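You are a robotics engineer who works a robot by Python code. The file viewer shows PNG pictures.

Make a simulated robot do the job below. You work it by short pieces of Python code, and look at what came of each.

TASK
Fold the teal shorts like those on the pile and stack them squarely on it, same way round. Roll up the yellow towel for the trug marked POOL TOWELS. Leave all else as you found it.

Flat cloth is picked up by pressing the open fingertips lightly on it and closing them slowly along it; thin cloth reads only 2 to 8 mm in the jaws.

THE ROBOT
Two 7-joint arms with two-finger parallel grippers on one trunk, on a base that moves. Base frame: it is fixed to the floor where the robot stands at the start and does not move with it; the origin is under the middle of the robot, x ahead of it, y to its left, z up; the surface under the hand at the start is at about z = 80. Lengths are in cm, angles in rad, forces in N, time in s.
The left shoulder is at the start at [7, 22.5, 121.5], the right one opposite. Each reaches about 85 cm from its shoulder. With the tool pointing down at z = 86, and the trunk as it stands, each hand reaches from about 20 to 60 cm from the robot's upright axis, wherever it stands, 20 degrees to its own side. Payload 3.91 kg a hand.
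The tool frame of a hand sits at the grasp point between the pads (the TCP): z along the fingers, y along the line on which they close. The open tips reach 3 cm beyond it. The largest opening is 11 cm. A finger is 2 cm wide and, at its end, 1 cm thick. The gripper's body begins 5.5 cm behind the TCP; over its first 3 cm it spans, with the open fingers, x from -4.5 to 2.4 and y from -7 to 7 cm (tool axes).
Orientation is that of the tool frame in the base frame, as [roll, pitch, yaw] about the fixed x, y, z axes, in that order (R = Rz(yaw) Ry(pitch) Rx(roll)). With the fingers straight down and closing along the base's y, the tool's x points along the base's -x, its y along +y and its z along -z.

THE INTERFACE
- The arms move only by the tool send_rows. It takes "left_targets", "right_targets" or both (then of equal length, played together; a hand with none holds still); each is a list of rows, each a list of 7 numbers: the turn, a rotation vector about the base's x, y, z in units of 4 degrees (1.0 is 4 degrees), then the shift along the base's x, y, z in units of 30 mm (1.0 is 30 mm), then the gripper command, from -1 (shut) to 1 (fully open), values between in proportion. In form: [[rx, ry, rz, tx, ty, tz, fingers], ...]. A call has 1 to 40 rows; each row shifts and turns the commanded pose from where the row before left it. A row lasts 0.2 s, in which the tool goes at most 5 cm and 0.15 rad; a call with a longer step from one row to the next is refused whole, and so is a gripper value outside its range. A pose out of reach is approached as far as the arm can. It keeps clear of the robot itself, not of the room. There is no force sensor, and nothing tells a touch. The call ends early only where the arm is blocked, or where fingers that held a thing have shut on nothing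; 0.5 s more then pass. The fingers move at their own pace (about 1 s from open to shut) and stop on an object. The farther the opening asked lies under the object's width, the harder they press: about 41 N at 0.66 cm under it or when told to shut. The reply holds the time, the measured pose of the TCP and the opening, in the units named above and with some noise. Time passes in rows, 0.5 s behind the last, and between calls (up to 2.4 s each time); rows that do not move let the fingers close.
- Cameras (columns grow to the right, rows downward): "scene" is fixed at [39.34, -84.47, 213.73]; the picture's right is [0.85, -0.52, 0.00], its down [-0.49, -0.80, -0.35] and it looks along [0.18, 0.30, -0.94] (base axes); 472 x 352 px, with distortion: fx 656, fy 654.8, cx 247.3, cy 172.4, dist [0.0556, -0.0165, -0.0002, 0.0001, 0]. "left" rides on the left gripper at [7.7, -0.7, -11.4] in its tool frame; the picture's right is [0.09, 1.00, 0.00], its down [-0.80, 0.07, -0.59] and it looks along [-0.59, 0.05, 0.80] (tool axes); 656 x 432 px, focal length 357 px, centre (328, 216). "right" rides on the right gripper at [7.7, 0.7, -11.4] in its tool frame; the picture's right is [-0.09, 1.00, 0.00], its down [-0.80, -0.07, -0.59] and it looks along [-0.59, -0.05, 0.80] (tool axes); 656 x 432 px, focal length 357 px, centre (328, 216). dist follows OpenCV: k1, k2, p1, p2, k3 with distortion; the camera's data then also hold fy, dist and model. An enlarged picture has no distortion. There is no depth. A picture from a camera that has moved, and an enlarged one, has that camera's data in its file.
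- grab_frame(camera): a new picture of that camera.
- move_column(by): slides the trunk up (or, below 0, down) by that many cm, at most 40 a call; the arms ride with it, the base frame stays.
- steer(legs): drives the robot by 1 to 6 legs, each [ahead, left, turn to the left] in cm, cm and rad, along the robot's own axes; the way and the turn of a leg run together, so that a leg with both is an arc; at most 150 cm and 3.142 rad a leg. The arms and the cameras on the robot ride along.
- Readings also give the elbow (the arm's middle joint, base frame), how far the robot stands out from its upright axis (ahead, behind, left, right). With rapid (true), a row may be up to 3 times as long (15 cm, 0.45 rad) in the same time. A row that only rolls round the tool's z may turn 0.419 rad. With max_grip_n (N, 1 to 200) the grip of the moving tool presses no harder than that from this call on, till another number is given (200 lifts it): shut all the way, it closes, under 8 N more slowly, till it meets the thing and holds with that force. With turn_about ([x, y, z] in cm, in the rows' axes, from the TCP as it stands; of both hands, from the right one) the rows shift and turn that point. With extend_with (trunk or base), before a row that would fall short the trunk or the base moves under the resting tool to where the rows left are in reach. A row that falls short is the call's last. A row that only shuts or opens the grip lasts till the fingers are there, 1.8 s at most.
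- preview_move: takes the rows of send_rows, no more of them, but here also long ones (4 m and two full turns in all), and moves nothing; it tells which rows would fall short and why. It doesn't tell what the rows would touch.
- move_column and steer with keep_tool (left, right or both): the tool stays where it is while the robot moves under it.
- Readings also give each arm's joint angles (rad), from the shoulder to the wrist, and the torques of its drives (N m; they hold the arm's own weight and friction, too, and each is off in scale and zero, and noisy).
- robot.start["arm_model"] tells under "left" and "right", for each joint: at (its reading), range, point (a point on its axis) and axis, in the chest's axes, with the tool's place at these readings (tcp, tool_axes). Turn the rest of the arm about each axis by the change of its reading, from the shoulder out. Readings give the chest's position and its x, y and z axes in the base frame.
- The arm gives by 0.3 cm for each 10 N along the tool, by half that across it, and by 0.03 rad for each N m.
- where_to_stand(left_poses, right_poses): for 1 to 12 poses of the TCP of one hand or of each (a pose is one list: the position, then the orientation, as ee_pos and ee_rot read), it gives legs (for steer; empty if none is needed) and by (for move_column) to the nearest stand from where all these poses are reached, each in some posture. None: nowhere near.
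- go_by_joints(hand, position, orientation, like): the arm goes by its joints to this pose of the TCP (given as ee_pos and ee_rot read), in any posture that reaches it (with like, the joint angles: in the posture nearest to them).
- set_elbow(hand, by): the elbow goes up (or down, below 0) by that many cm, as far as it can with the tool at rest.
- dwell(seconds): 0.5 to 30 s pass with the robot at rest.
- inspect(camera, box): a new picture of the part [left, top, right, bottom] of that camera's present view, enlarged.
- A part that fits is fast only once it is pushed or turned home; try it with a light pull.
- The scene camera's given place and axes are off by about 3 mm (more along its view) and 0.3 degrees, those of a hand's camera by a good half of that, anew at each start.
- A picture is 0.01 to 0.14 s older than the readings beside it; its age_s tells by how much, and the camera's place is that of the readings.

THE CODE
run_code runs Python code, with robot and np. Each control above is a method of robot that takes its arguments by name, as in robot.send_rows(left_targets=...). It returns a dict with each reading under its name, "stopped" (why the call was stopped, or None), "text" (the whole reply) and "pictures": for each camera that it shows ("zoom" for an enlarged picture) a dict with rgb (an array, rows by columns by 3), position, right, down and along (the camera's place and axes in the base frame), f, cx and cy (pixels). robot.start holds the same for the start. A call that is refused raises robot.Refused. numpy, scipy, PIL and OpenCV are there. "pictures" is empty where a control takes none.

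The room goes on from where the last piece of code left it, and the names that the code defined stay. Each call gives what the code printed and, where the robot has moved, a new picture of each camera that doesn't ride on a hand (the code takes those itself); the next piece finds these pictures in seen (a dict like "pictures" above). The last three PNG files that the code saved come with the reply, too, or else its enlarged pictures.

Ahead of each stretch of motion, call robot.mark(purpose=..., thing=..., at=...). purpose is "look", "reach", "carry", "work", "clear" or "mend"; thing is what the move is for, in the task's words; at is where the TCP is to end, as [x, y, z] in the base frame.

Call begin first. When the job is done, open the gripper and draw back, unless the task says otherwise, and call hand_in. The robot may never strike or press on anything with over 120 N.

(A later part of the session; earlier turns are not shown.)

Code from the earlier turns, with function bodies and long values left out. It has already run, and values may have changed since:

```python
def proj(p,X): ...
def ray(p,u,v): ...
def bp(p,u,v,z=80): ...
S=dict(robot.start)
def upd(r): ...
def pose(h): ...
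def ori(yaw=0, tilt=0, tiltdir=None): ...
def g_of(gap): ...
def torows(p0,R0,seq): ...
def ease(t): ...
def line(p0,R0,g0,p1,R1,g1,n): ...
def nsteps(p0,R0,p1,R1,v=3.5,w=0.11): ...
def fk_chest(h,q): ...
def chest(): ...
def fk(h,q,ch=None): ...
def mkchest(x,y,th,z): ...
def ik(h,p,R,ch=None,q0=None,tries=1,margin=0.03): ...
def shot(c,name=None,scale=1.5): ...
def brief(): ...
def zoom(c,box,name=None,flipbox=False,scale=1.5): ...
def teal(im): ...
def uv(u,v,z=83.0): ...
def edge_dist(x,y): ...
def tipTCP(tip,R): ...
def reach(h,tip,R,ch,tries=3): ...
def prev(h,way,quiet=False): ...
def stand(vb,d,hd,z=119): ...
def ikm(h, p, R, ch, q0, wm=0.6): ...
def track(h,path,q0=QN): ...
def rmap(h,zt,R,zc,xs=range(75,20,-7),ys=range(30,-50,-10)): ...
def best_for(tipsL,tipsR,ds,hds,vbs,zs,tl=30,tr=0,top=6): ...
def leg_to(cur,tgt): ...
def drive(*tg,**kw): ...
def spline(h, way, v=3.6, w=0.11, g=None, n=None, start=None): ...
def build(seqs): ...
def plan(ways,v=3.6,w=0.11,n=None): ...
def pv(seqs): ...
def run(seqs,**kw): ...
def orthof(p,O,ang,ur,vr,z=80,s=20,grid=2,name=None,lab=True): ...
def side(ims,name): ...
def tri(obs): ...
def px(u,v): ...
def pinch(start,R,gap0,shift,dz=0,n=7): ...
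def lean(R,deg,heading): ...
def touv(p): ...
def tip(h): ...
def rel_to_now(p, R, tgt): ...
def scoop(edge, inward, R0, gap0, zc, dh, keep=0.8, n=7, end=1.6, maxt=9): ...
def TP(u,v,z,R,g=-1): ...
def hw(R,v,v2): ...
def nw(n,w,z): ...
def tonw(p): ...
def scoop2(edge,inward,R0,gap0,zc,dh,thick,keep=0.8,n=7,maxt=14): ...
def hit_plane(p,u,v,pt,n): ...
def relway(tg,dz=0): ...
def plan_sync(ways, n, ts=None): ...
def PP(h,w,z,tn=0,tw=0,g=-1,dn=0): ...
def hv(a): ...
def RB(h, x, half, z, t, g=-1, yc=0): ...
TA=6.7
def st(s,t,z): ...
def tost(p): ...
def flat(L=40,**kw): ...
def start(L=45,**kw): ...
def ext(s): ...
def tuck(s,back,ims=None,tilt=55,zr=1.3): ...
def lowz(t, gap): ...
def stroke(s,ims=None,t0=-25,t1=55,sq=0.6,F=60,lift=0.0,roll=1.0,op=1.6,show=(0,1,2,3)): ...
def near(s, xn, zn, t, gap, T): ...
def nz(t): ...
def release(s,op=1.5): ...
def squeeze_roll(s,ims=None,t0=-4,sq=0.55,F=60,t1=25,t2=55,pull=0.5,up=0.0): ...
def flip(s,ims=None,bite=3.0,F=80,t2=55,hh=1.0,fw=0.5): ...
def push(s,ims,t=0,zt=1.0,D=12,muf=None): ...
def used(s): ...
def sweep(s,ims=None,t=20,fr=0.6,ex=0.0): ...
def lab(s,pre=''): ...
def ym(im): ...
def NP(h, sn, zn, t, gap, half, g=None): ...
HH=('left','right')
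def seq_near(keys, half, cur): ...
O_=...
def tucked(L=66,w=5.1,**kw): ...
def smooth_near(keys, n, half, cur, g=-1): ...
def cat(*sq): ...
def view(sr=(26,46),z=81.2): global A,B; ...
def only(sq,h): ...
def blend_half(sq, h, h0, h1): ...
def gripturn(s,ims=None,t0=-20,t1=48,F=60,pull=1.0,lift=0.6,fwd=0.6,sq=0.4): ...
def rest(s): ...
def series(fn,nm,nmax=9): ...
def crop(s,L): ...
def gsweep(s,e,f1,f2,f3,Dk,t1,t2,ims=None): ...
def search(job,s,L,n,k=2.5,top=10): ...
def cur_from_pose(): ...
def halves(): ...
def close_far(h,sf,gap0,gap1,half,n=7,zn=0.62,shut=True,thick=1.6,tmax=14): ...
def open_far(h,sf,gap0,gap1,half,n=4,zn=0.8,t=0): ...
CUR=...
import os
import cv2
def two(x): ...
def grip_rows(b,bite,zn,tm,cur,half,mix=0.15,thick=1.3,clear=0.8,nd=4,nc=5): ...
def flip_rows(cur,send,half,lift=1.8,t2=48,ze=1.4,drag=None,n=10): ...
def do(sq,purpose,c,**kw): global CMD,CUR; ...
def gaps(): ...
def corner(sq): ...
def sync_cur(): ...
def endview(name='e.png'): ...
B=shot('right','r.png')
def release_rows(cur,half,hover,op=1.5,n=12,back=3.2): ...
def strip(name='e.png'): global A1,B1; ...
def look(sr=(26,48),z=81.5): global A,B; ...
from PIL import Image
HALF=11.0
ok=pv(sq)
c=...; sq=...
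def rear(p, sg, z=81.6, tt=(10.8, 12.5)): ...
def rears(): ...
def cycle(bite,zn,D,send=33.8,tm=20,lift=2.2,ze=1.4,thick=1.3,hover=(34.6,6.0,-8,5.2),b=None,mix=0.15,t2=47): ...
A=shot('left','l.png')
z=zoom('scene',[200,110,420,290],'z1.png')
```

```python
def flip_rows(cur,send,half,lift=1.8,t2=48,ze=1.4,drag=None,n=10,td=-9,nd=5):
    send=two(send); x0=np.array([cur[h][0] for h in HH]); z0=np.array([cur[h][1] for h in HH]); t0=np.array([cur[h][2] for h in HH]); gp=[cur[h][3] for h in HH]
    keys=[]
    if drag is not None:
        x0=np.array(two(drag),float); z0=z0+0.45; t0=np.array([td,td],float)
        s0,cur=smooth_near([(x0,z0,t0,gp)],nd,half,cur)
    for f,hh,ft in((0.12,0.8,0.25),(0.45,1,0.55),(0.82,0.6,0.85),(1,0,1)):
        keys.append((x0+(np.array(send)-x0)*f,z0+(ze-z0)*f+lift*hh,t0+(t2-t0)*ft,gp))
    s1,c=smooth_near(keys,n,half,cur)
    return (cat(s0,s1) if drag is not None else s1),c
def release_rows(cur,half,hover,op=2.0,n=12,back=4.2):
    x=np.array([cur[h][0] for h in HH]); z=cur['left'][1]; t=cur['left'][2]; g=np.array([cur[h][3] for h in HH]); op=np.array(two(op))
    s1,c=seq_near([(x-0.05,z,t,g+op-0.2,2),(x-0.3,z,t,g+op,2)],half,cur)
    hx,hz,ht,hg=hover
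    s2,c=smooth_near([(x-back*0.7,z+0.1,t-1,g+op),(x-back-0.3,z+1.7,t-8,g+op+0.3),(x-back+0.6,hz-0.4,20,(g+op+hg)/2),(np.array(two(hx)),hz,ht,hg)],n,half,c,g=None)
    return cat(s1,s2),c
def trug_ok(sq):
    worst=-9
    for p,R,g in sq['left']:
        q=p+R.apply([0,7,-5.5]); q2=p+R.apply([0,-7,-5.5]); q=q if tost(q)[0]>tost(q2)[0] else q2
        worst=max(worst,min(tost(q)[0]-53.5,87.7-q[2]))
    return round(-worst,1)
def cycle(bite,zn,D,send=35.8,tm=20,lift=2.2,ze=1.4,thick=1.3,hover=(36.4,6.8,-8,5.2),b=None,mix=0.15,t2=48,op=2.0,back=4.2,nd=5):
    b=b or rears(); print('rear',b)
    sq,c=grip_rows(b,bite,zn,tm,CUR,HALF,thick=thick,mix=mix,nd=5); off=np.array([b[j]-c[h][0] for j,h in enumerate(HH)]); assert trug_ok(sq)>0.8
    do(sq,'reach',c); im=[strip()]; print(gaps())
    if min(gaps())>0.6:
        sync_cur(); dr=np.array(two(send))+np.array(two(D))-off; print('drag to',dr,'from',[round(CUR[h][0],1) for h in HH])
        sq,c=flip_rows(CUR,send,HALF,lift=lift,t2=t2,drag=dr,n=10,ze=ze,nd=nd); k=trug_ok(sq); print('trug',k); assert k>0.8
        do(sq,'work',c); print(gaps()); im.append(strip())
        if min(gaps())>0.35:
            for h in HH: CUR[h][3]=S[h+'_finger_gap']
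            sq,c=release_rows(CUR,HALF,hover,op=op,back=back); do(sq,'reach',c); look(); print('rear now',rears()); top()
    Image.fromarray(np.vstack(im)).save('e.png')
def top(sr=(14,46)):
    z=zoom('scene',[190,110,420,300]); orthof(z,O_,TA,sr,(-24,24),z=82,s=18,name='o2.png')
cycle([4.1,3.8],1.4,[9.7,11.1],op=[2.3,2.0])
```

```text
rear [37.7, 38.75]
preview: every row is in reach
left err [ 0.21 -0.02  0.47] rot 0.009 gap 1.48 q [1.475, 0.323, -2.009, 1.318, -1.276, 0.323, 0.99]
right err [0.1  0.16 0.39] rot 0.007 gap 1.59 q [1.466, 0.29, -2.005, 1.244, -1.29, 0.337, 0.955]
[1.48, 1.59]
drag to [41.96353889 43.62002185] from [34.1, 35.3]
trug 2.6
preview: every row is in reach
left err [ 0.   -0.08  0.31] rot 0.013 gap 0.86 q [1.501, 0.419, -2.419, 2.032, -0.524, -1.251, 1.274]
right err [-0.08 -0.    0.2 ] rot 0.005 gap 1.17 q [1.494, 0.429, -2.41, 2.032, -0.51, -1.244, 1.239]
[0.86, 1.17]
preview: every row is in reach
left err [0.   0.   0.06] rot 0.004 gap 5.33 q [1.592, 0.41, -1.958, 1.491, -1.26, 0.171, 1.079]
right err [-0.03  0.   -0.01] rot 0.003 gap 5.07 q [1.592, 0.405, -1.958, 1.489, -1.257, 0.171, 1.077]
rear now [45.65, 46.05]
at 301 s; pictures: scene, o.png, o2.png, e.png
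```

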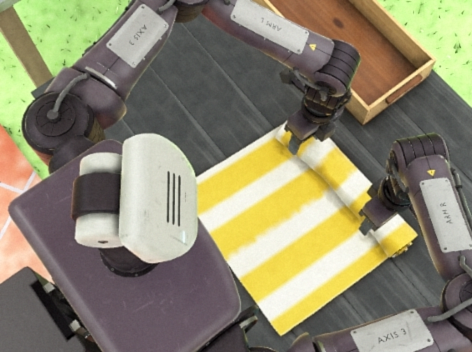

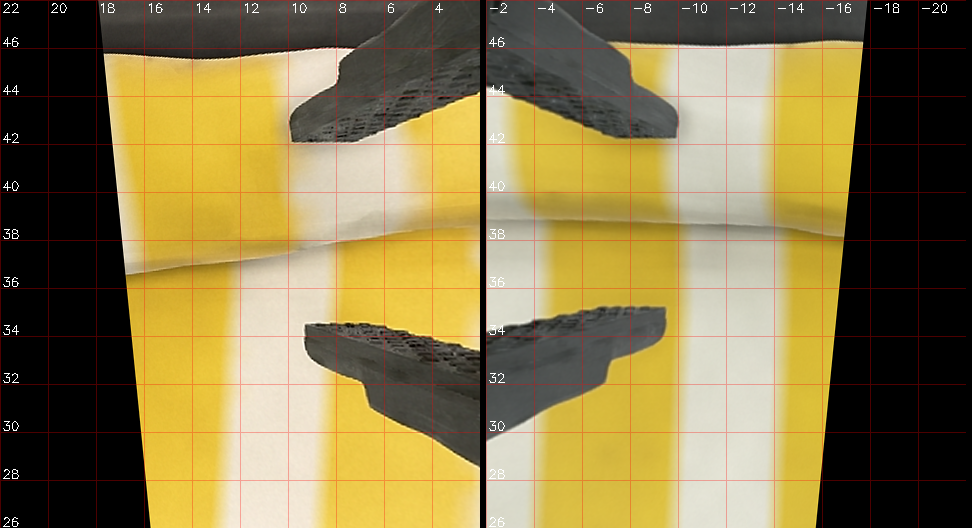

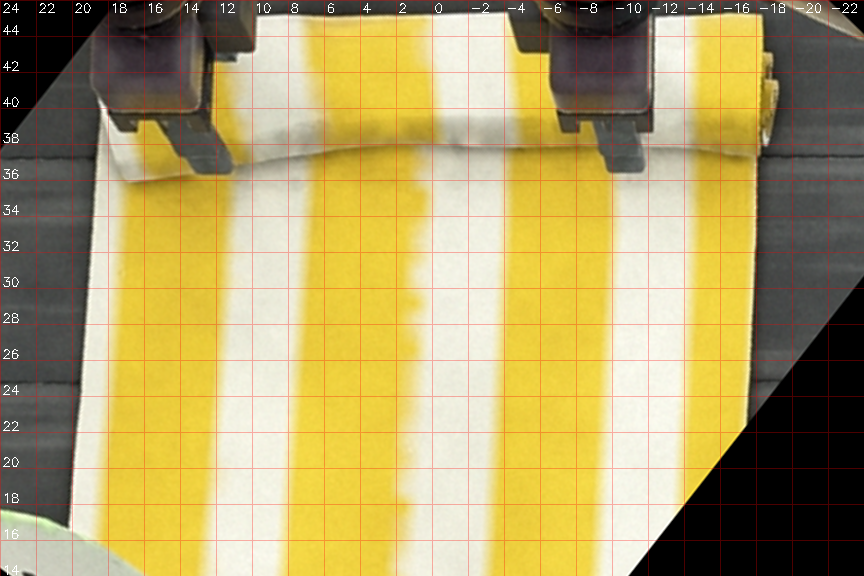

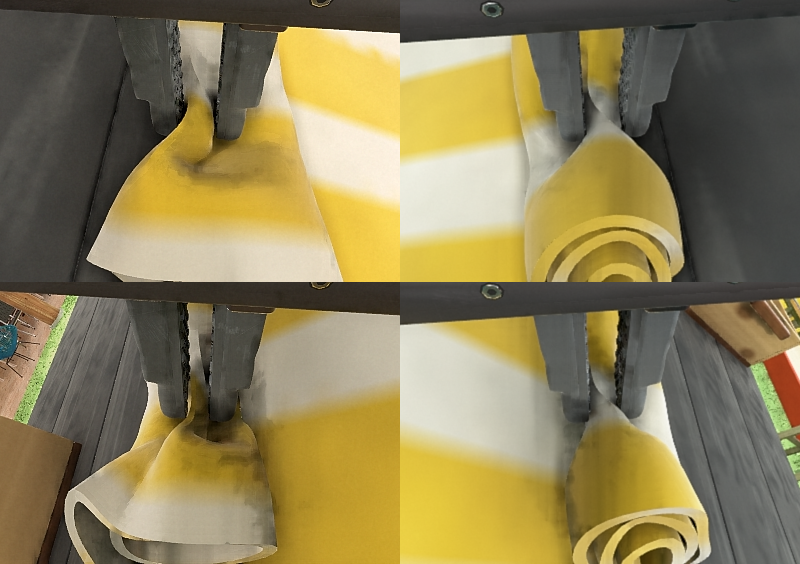

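```python
def flip_rows(cur,send,half,lift=2.8,t2=48,ze=1.4,drag=None,n=11,td=-4,nd=5):
    send=two(send); x0=np.array([cur[h][0] for h in HH]); z0=np.array([cur[h][1] for h in HH]); t0=np.array([cur[h][2] for h in HH]); gp=[cur[h][3] for h in HH]
    keys=[]
    if drag is not None:
        x0=np.array(two(drag),float); z0=z0+0.5; t0=np.array([td,td],float)
        s0,cur=smooth_near([(x0,z0,t0,gp)],nd,half,cur)
    for f,hh,ft in((0.1,0.7,0.15),(0.35,1,0.42),(0.68,0.88,0.72),(0.92,0.42,0.93),(1,0,1)):
        keys.append((x0+(np.array(send)-x0)*f,z0+(ze-z0)*f+lift*hh,t0+(t2-t0)*ft,gp))
    s1,c=smooth_near(keys,n,half,cur)
    return (cat(s0,s1) if drag is not None else s1),c
def turn(bite,zn,D,send=35.0,tm=15,lift=2.8,ze=1.4,thick=1.4,b=None,mix=0.1,t2=48,nd=5,td=-4,clear=1.0):
    b=b or rears(); print('rear',b)
    sq,c=grip_rows(b,bite,zn,tm,CUR,HALF,thick=thick,mix=mix,nd=5,clear=clear); off=np.array([b[j]-c[h][0] for j,h in enumerate(HH)]); k=trug_ok(sq); print('trug',k); assert k>0.6
    do(sq,'reach',c,max_grip_n=25); im=[strip()]; print(gaps())
    if min(gaps())>0.6:
        sync_cur(); dr=np.array(two(send))+np.array(two(D))-off; print('drag to',dr,'from',[round(CUR[h][0],1) for h in HH])
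        sq,c=flip_rows(CUR,send,HALF,lift=lift,t2=t2,drag=dr,ze=ze,nd=nd,td=td); k=trug_ok(sq); print('trug',k); assert k>0.6
        do(sq,'work',c); print(gaps()); im.append(strip()); top()
    Image.fromarray(np.vstack(im)).save('e.png')
z=zoom('scene',[130,200,330,352]); orthof(z,O_,TA,(-4,30),(-24,24),z=80.3,s=16,name='o.png')
turn([3.7,3.5],1.5,[13.2,14.0],send=[34.6,34.8],tm=10,nd=3)
```

```text
rear [45.65, 46.05]
trug 0.8
preview: every row is in reach
left err [ 0.23 -0.06  0.31] rot 0.004 gap 1.01 q [1.485, 0.251, -2.009, 1.124, -1.222, 0.25, 0.901]
right err [0.18 0.12 0.34] rot 0.004 gap 0.96 q [1.484, 0.229, -2.014, 1.082, -1.223, 0.267, 0.881]
[1.01, 0.96]
drag to [44.43725051 45.61694198] from [42.5, 43.1]
trug 1.8
preview: every row is in reach
left err [-0.01 -0.01  0.22] rot 0.007 gap 0.78 q [1.489, 0.417, -2.426, 2.056, -0.538, -1.278, 1.295]
right err [-0.04  0.06  0.14] rot 0.007 gap 0.68 q [1.491, 0.408, -2.428, 2.049, -0.527, -1.272, 1.285]
[0.78, 0.68]
at 308 s; pictures: scene, o.png, o2.png, e.png
```

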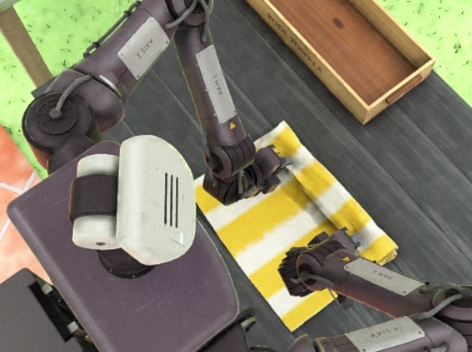

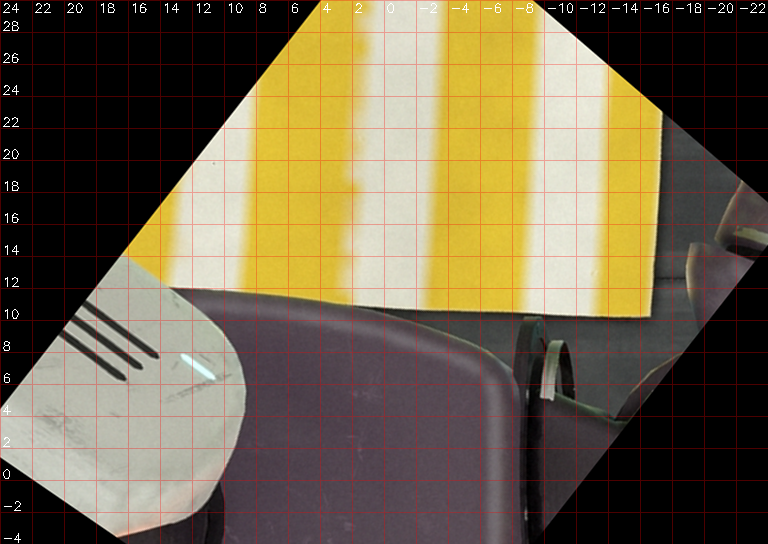

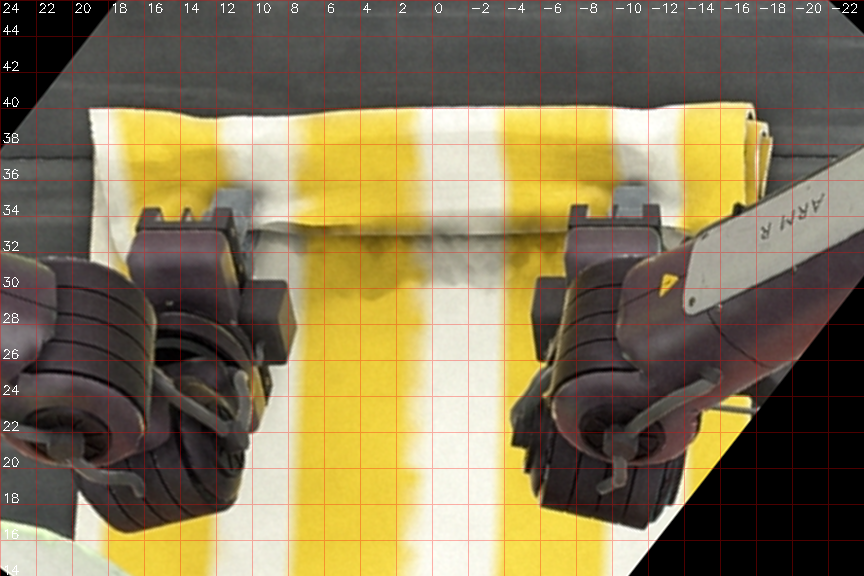

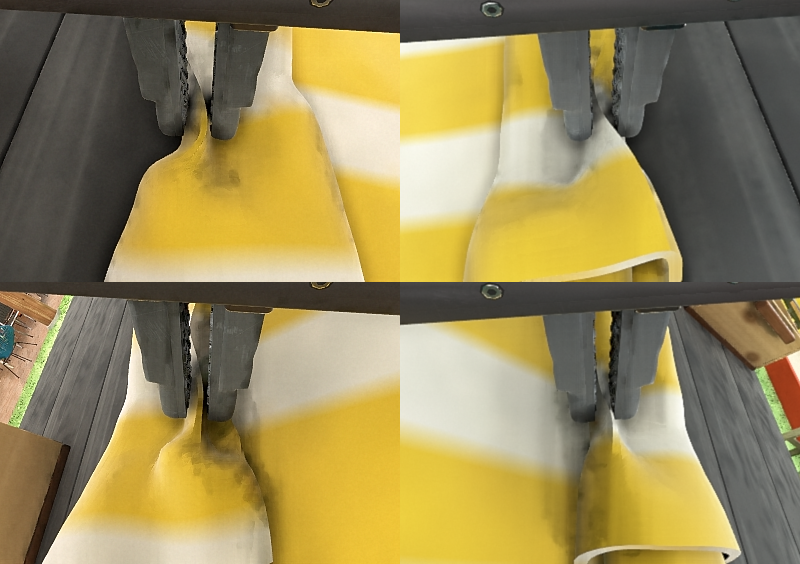

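```python
def let_go(hover=(37.0,7.0,-8,5.2),op=1.7,back=3.8):
    for h in HH: CUR[h][3]=S[h+'_finger_gap']
    sq,c=release_rows(CUR,HALF,hover,op=op,back=back); do(sq,'reach',c); look(); print('rear now',rears()); top((8,46))
let_go()
```

```text
preview: every row is in reach
left err [-0.08 -0.04  0.13] rot 0.002 gap 5.17 q [1.595, 0.403, -1.951, 1.47, -1.271, 0.176, 1.066]
right err [-0.02 -0.02  0.05] rot 0.006 gap 5.15 q [1.611, 0.393, -1.979, 1.468, -1.246, 0.199, 1.072]
rear now [41.45, 42.35]
at 311 s; pictures: scene, o.png, o2.png
```

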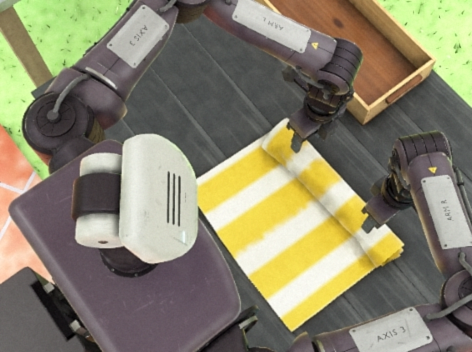

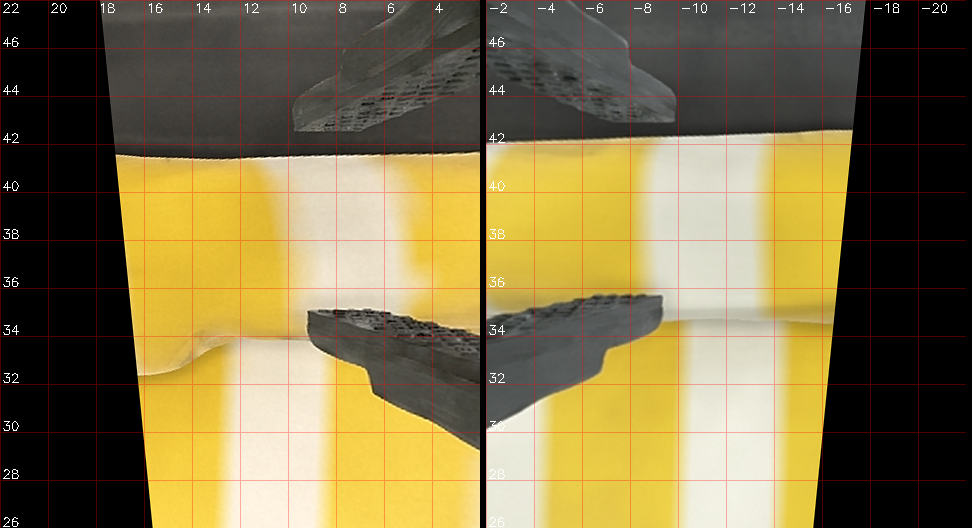

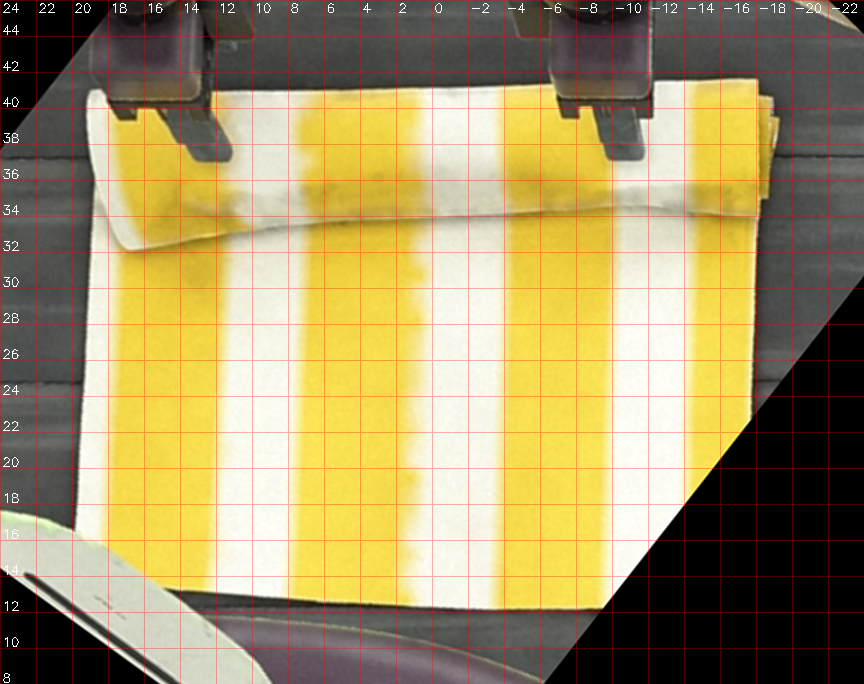

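```python
turn([3.7,3.6],1.6,[13.2,14.4],send=[34.6,34.6],tm=17,nd=5)
```

```text
rear [41.45, 42.35]
trug 4.2
preview: every row is in reach
left err [0.22 0.07 0.55] rot 0.0 gap 1.48 q [1.513, 0.251, -2.068, 1.19, -1.243, 0.372, 0.944]
right err [0.12 0.12 0.5 ] rot 0.007 gap 1.59 q [1.504, 0.223, -2.068, 1.129, -1.251, 0.389, 0.915]
[1.48, 1.59]
drag to [44.45147513 45.74101821] from [38.1, 39.0]
trug 2.2
preview: every row is in reach
left err [ 0.03 -0.05  0.28] rot 0.012 gap 1.3 q [1.492, 0.405, -2.421, 2.053, -0.579, -1.281, 1.335]
right err [ 0.02 -0.01  0.25] rot 0.011 gap 1.12 q [1.491, 0.401, -2.416, 2.051, -0.59, -1.278, 1.342]
[1.3, 1.12]
at 320 s; pictures: scene, o2.png, e.png
```

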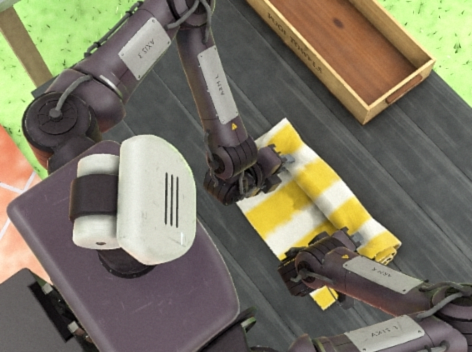

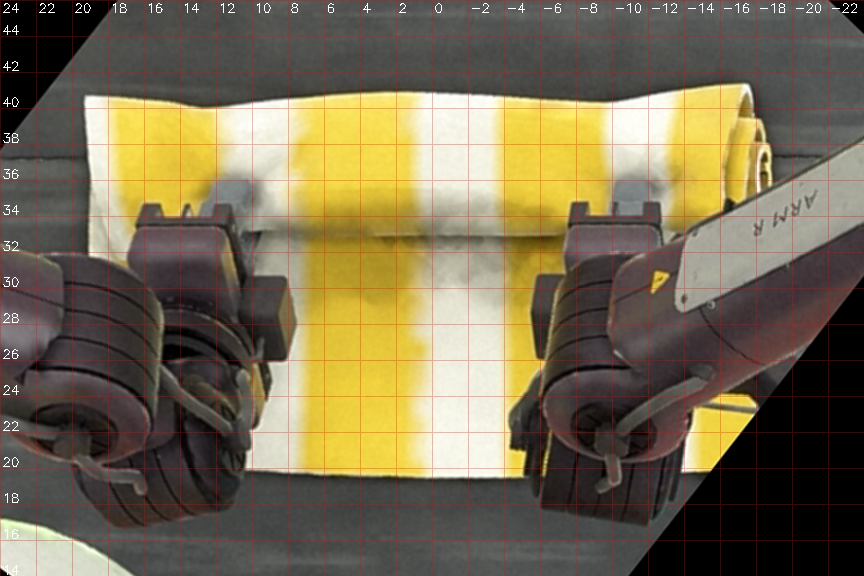

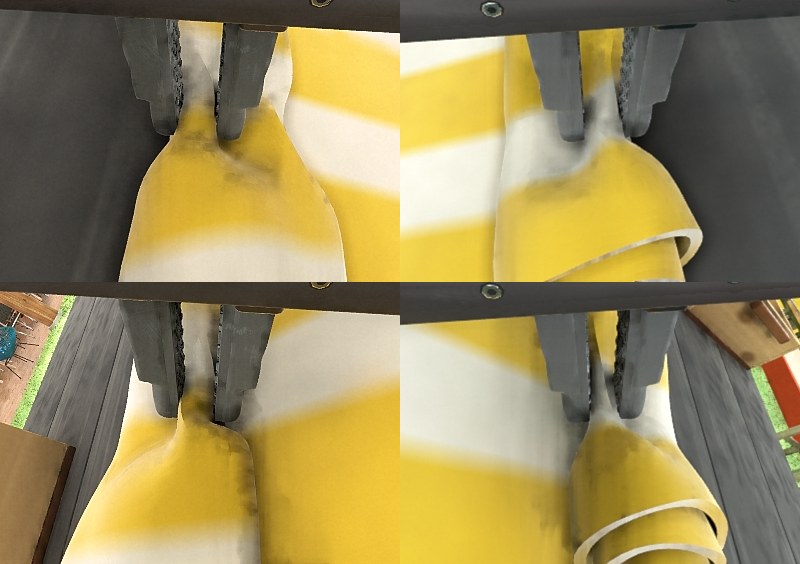

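```python
let_go(hover=(37.2,7.3,-8,5.2),op=1.9)
```

```text
preview: every row is in reach
left err [0.06 0.01 0.11] rot 0.005 gap 5.23 q [1.614, 0.394, -1.972, 1.466, -1.258, 0.199, 1.065]
right err [0.07 0.02 0.08] rot 0.007 gap 5.04 q [1.611, 0.387, -1.97, 1.456, -1.262, 0.204, 1.063]
rear now [40.65, 41.9]
at 323 s; pictures: scene, o.png, o2.png
```

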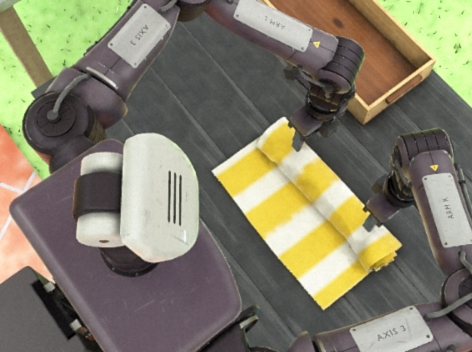

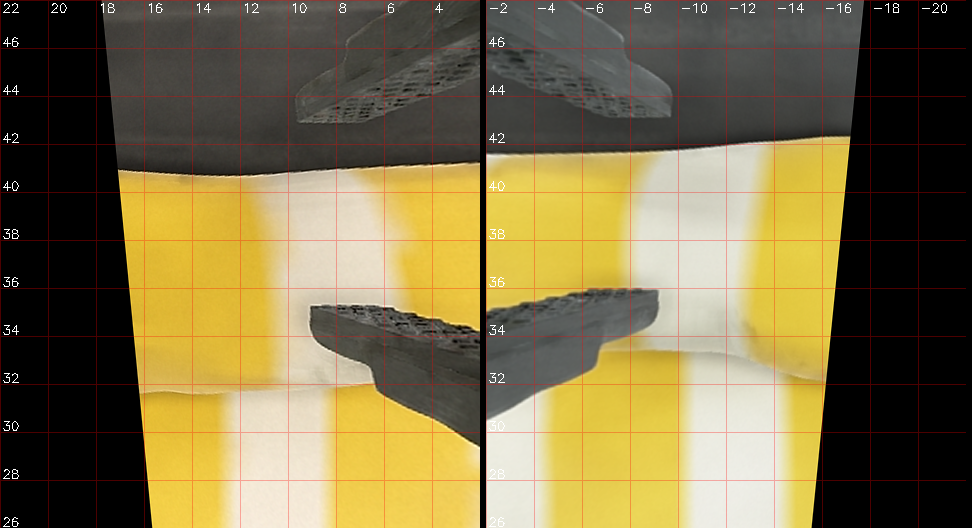

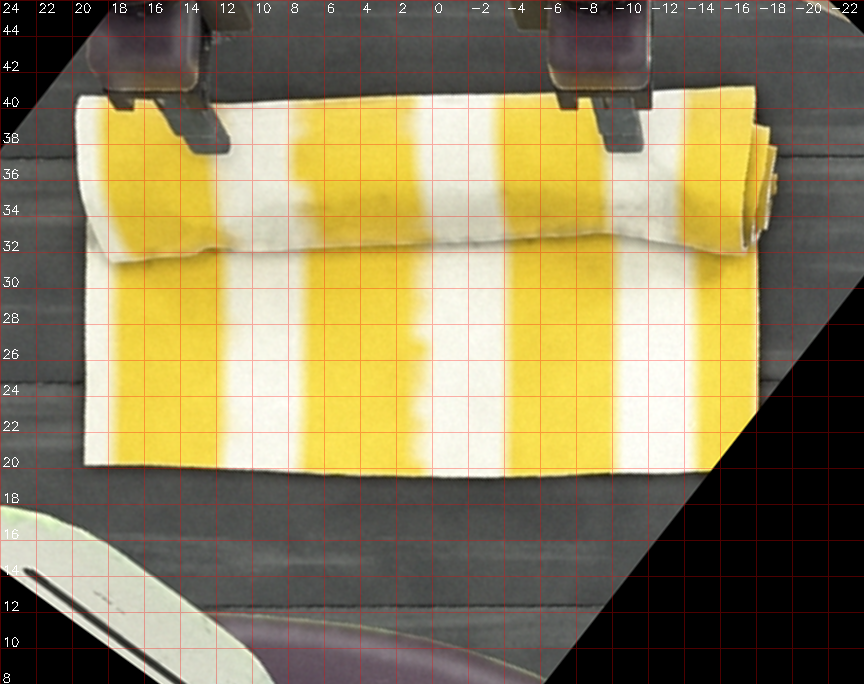

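```python
turn([3.7,3.7],1.85,[13.8,14.9],send=[34.3,34.3],tm=19,nd=5,t2=47,lift=2.8)
```

```text
rear [40.65, 41.9]
trug 4.8
preview: every row is in reach
left err [ 0.15 -0.16  0.52] rot 0.007 gap 1.27 q [1.538, 0.244, -2.112, 1.215, -1.218, 0.428, 0.97]
right err [0.1  0.1  0.29] rot 0.005 gap 0.7 q [1.51, 0.201, -2.098, 1.112, -1.258, 0.44, 0.913]
[1.27, 0.7]
drag to [44.75708172 45.85708172] from [37.4, 38.9]
trug 2.4
preview: every row is in reach
left err [-0.01  0.01  0.31] rot 0.011 gap 1.09 q [1.496, 0.414, -2.414, 2.063, -0.6, -1.264, 1.347]
right err [-0.04  0.09  0.32] rot 0.011 gap 0.6 q [1.487, 0.4, -2.412, 2.058, -0.613, -1.267, 1.367]
[1.09, 0.6]
at 331 s; pictures: scene, o2.png, e.png
```

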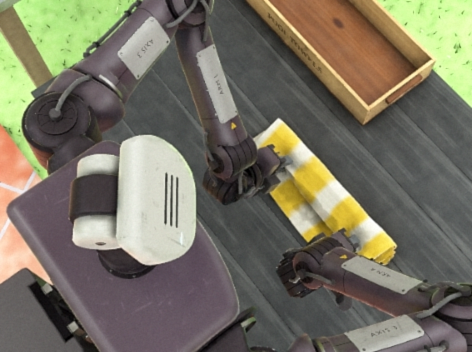

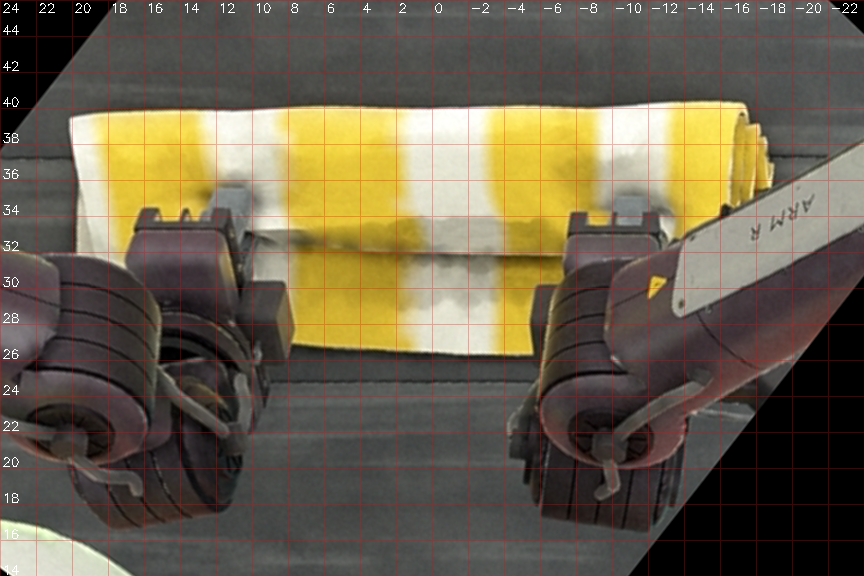

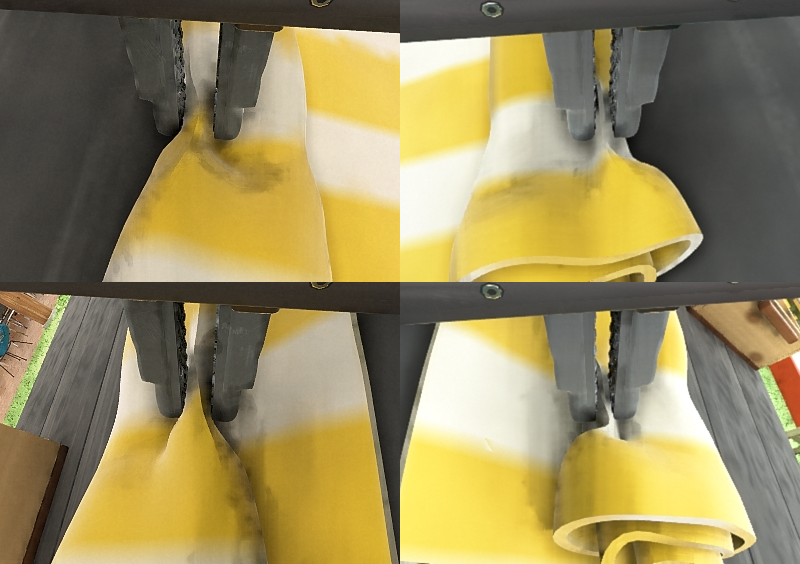

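```python
let_go(hover=(37.0,7.3,-8,5.2),op=1.9)
z=zoom('scene',[340,220,420,290],'z1.png')
```

```text
preview: every row is in reach
left err [-0.01  0.02  0.05] rot 0.003 gap 5.04 q [1.602, 0.405, -1.957, 1.473, -1.267, 0.185, 1.068]
right err [-0.02  0.03  0.06] rot 0.003 gap 5.28 q [1.613, 0.393, -1.97, 1.471, -1.257, 0.195, 1.077]
rear now [40.6, 41.25]
at 335 s; pictures: scene, o.png, o2.png, z1.png
```

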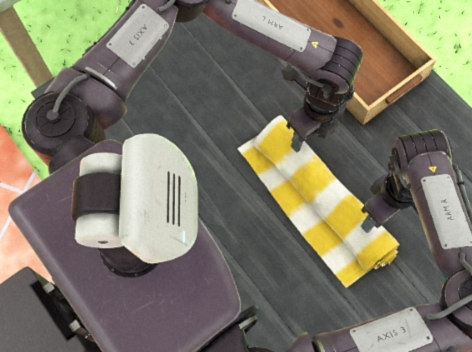

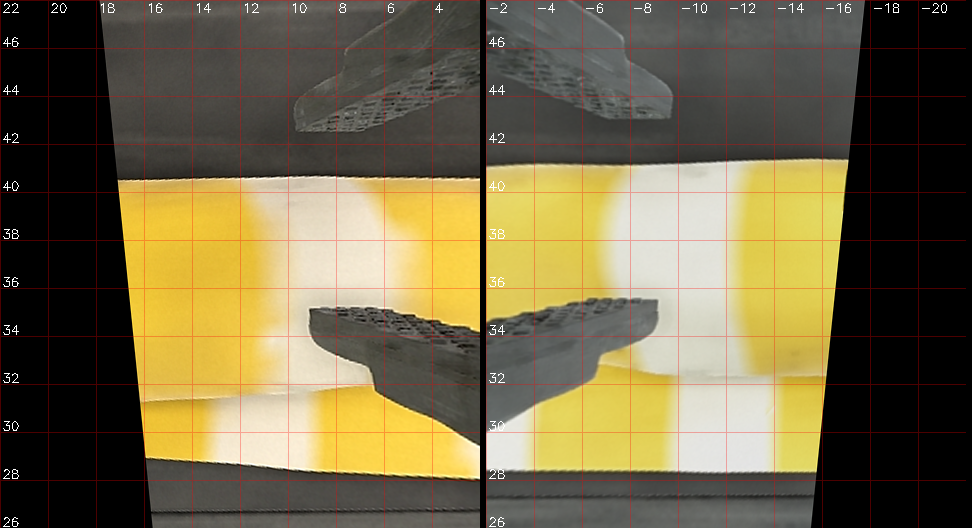

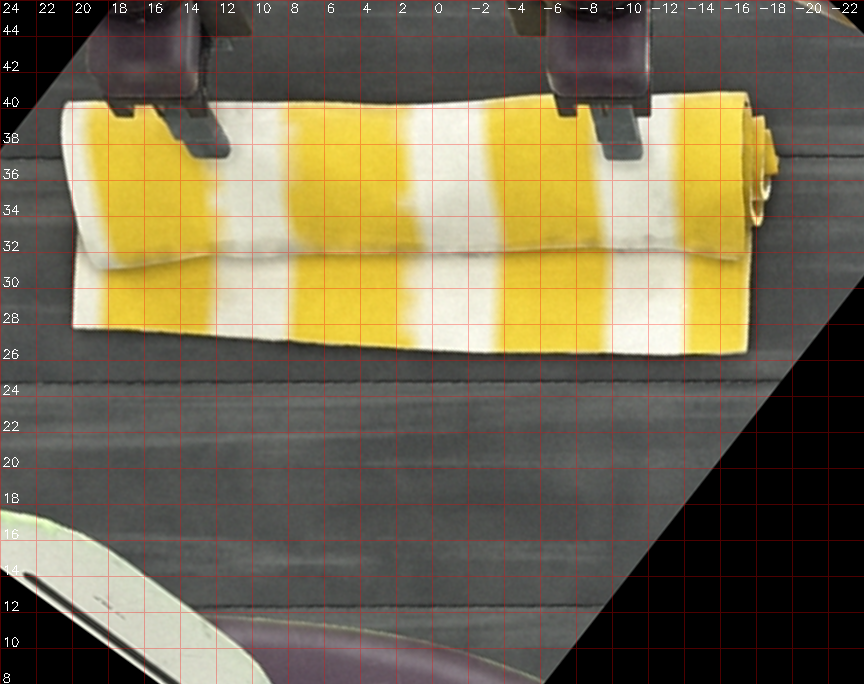

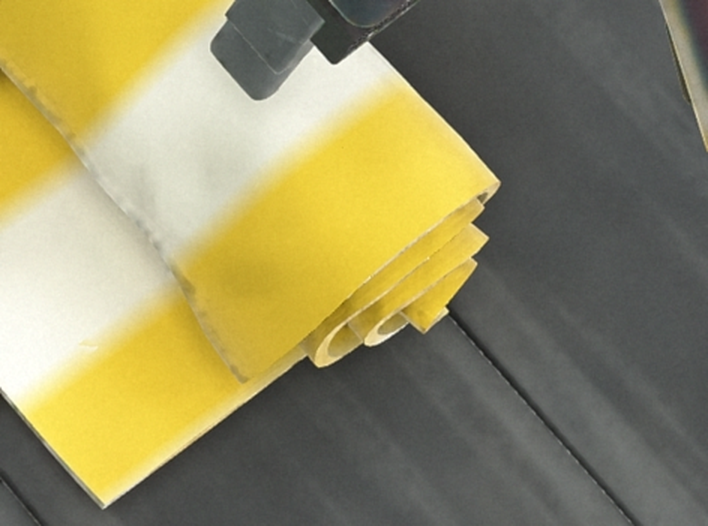

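```python
turn([3.8,3.9],1.9,[14.2,14.9],send=[34.3,34.3],tm=19,nd=5,t2=47,lift=2.7)
```

```text
rear [40.6, 41.25]
trug 4.9
preview: every row is in reach
left err [ 0.24 -0.    0.53] rot 0.003 gap 2.29 q [1.517, 0.253, -2.075, 1.203, -1.253, 0.398, 0.949]
right err [0.24 0.11 0.58] rot 0.009 gap 2.08 q [1.538, 0.22, -2.124, 1.171, -1.222, 0.457, 0.953]
[2.29, 2.08]
drag to [45.06765793 45.67823413] from [36.7, 37.4]
trug 2.2
preview: every row is in reach
left err [0.03 0.05 0.31] rot 0.016 gap 1.59 q [1.511, 0.407, -2.414, 2.065, -0.627, -1.257, 1.379]
right err [-0.04  0.01  0.37] rot 0.019 gap 1.53 q [1.503, 0.41, -2.407, 2.066, -0.616, -1.262, 1.361]
[1.59, 1.53]
at 343 s; pictures: scene, o2.png, e.png
```

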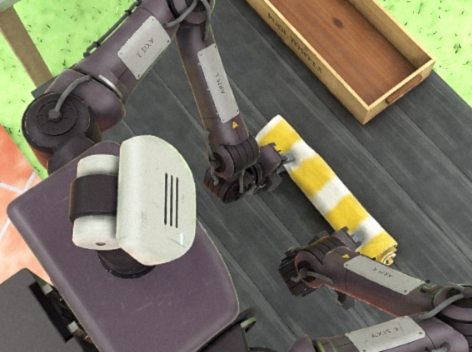

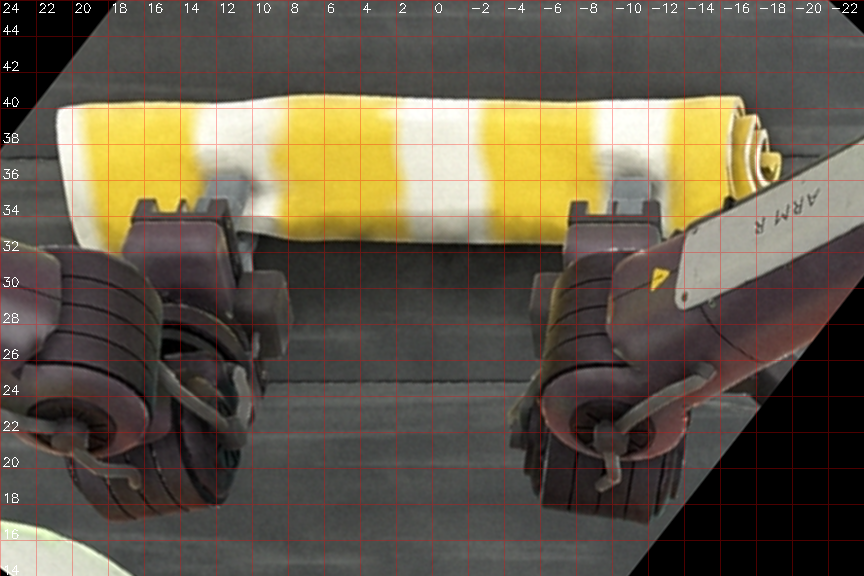

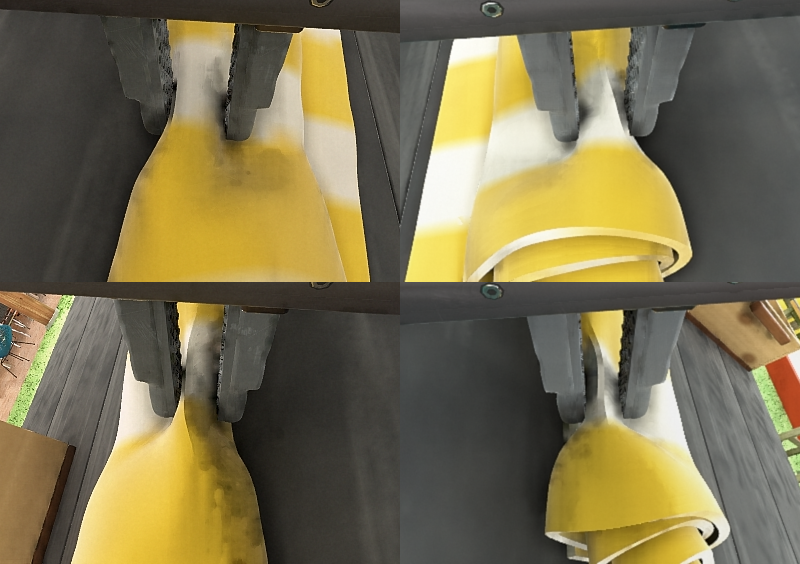

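```python
A2=shot('left','l.png'); z=zoom('scene',[0,0,200,170],'z1.png'); z3=zoom('scene',[220,0,460,140],'z2.png')
print(st(-8.5,32,80), st(0,70,80), tost(np.array([35,2,80])))
```

```text
[ 28.62453705 -28.79219269  80.        ] [32.63299956  9.93999326 80.        ] [ 1.42 61.84]
at 343 s; pictures: l.png, z1.png, z2.png
```

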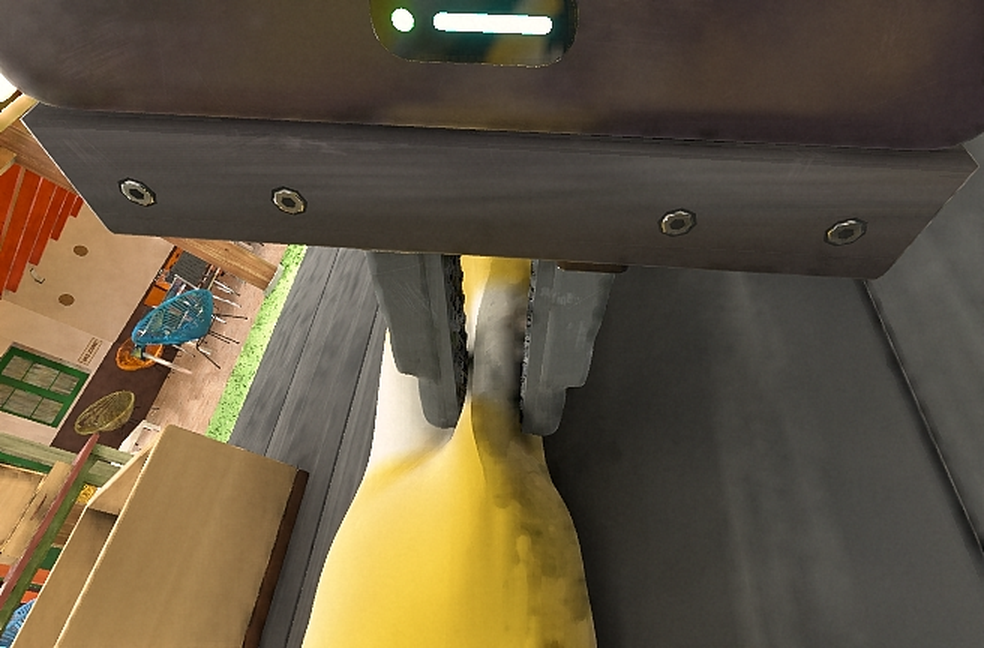

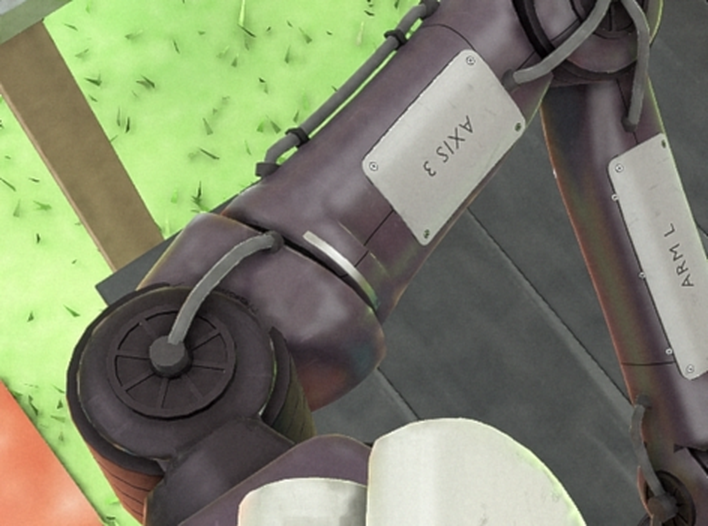

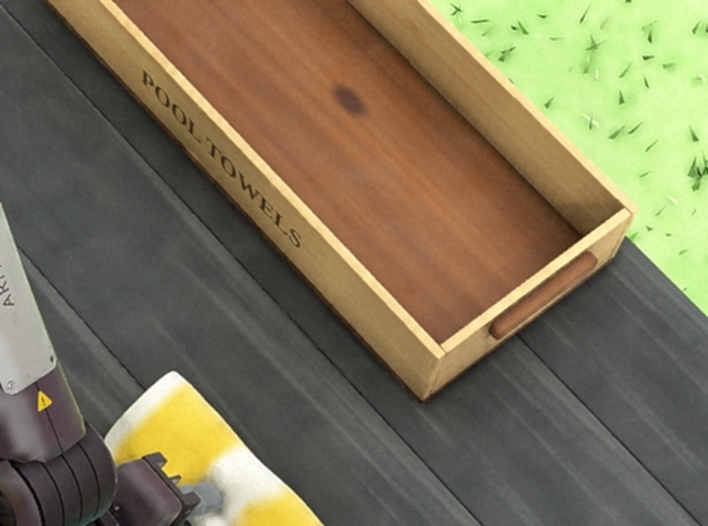

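```python
def B3(u,v,zz): 
    return np.round(tost(bp(z3,u/1.5,v/1.5,zz)),1)
for n,(u,v,zz) in dict(nr_top=(443,353,87.7),nr_bot=(425,401,80),fr_top=(634,213,87.7),fr_floor=(583,235,80.7),near_top_out=(100,0,87.7),near_top_in=(114,0,87.7),near_bot=(48,0,80),far_top_out=(432,0,87.7),far_top_in=(418,0,87.7),far_floor=(348,0,80.7),lab0=(143,77,84),lab1=(302,243,84),nr_in=(441,343,87.7),fr_in=(622,209,87.7)).items(): print(n,B3(u,v,zz))
b=S['robot x, y, heading']; print(b, tost(np.r_[b[:2],0]), np.degrees(b[2]))
for tb in (31,24):
  for cz in (126.4,120,114):
    for tl in (0,10,20):
        q=st(-8.5,tb,0); ch=mkchest(q[0]+0.4,q[1],np.radians(TA),cz); o=[]
        for h in HH:
            sg=1 if h=='left' else -1
            for zt in (81.5,92):
                R=lean(ori(TA-90*sg),tl,TA); e,qq,m=ikm(h,tipTCP(st(64,31+sg*11,zt),R),R,ch,np.array(S[h+'_joint angles'])*0+[1.5,0.2,-2,0.8,-1.1,0,0.7]); o.append((round(e,2),round(m,2),round(qq[3],2)))
        print(tb,cz,tl,[tuple(float(x) for x in k) for k in o])
```

```text
nr_top [54.2  7.9]
nr_bot [54.   7.7]
fr_top [72.9  7.7]
fr_floor [72.7 10.6]
near_top_out [53.5 46.8]
near_top_in [54.4 46.1]
near_bot [53.7 53.8]
far_top_out [73.7 31. ]
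far_top_in [72.8 31.6]
far_floor [72.6 38.3]
lab0 [53.4 41.2]
lab1 [53.6 22.3]
nr_in [54.6  8.6]
fr_in [72.4  8.5]
[32.63, -60.42, 0.114] [-8.21  0.12] 6.531718864491385
31 126.4 0 [(4.81, 0.0, 0.23), (3.49, 0.0, 0.31), (4.79, 0.0, 0.23), (3.47, 0.0, 0.31)]
31 126.4 10 [(2.12, 0.0, 0.21), (0.65, 0.0, 0.28), (2.09, 0.0, 0.21), (0.62, 0.0, 0.28)]
31 126.4 20 [(0.0, 0.21, 0.3), (0.0, 0.41, 0.63), (0.0, 0.22, 0.3), (0.0, 0.41, 0.63)]
31 120 0 [(3.85, 0.0, 0.28), (3.31, 0.0, 0.36), (3.83, 0.0, 0.28), (3.29, 0.0, 0.36)]
31 120 10 [(1.06, 0.0, 0.25), (0.41, 0.0, 0.33), (1.03, 0.0, 0.25), (0.38, 0.0, 0.33)]
31 120 20 [(0.0, 0.41, 0.54), (0.0, 0.35, 0.72), (0.0, 0.42, 0.54), (0.0, 0.35, 0.73)]
31 114 0 [(3.39, 0.0, 0.32), (3.54, 0.0, 0.41), (3.37, 0.0, 0.32), (3.52, 0.0, 0.41)]
31 114 10 [(0.53, 0.0, 0.3), (0.6, 0.0, 0.38), (0.5, 0.0, 0.3), (0.57, 0.0, 0.37)]
31 114 20 [(0.0, 0.4, 0.67), (0.0, 0.21, 0.68), (0.0, 0.4, 0.67), (0.0, 0.27, 0.72)]
24 126.4 0 [(4.21, 0.0, 0.23), (2.97, 0.0, 0.31), (5.85, 0.0, 0.23), (4.42, 0.0, 0.31)]
24 126.4 10 [(1.4, 0.0, 0.21), (0.01, 0.0, 0.3), (3.29, 0.0, 0.21), (1.73, 0.0, 0.28)]
24 126.4 20 [(0.0, 0.35, 0.39), (0.0, 0.44, 0.76), (0.89, 0.0, 0.19), (0.0, 0.19, 0.37)]
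24 120 0 [(3.29, 0.0, 0.28), (2.85, 0.0, 0.36), (4.83, 0.0, 0.27), (4.17, 0.0, 0.36)]
24 120 10 [(0.38, 0.0, 0.25), (0.0, 0.05, 0.38), (2.18, 0.0, 0.25), (1.42, 0.0, 0.33)]
24 120 20 [(0.0, 0.51, 0.68), (0.0, 0.32, 0.81), (0.0, 0.14, 0.33), (0.0, 0.24, 0.47)]
24 114 0 [(2.89, 0.0, 0.32), (3.14, 0.0, 0.4), (4.3, 0.0, 0.32), (4.32, 0.0, 0.4)]
24 114 10 [(0.0, 0.02, 0.36), (0.08, 0.0, 0.37), (1.59, 0.0, 0.29), (1.53, 0.0, 0.37)]
24 114 20 [(0.0, 0.41, 0.78), (0.0, 0.24, 0.8), (0.0, 0.2, 0.35), (0.0, 0.22, 0.43)]
at 343 s; pictures: none, as the robot has not moved
```

```python
import json,glob
L=[]
for f in sorted(glob.glob('pics/*.json'),key=lambda s:int(os.path.basename(s).split('_')[0])):
    j=json.load(open(f)); L.append((f,j))
print(len(L), L[0][1])
sc=[f for f,j in L if f.endswith('scene.json')]
pick=[sc[i] for i in np.linspace(0,len(sc)-1,12).astype(int)]
ims=[cv2.imread(f[:-5]+'.png') for f in pick]
ims=[cv2.resize(i,(472,352)) for i in ims]
cv2.imwrite('z1.png',np.vstack([np.hstack(ims[i:i+3]) for i in range(0,12,3)]))
print(pick)
```

```text
315 {'position': [44.01, 6.34, 108.58], 'right': [-0.0883, 0.9961, 0.0001], 'down': [0.8017, 0.0709, 0.5935], 'along': [0.5912, 0.0526, -0.8049], 'f': 356.8, 'cx': 328.0, 'cy': 216.0, 'age_s': 0.036}
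['pics/000_scene.json', 'pics/027_scene.json', 'pics/058_scene.json', 'pics/100_scene.json', 'pics/154_scene.json', 'pics/196_scene.json', 'pics/228_scene.json', 'pics/270_scene.json', 'pics/327_scene.json', 'pics/371_scene.json', 'pics/430_scene.json', 'pics/506_scene.json']
at 343 s; pictures: z1.png
```

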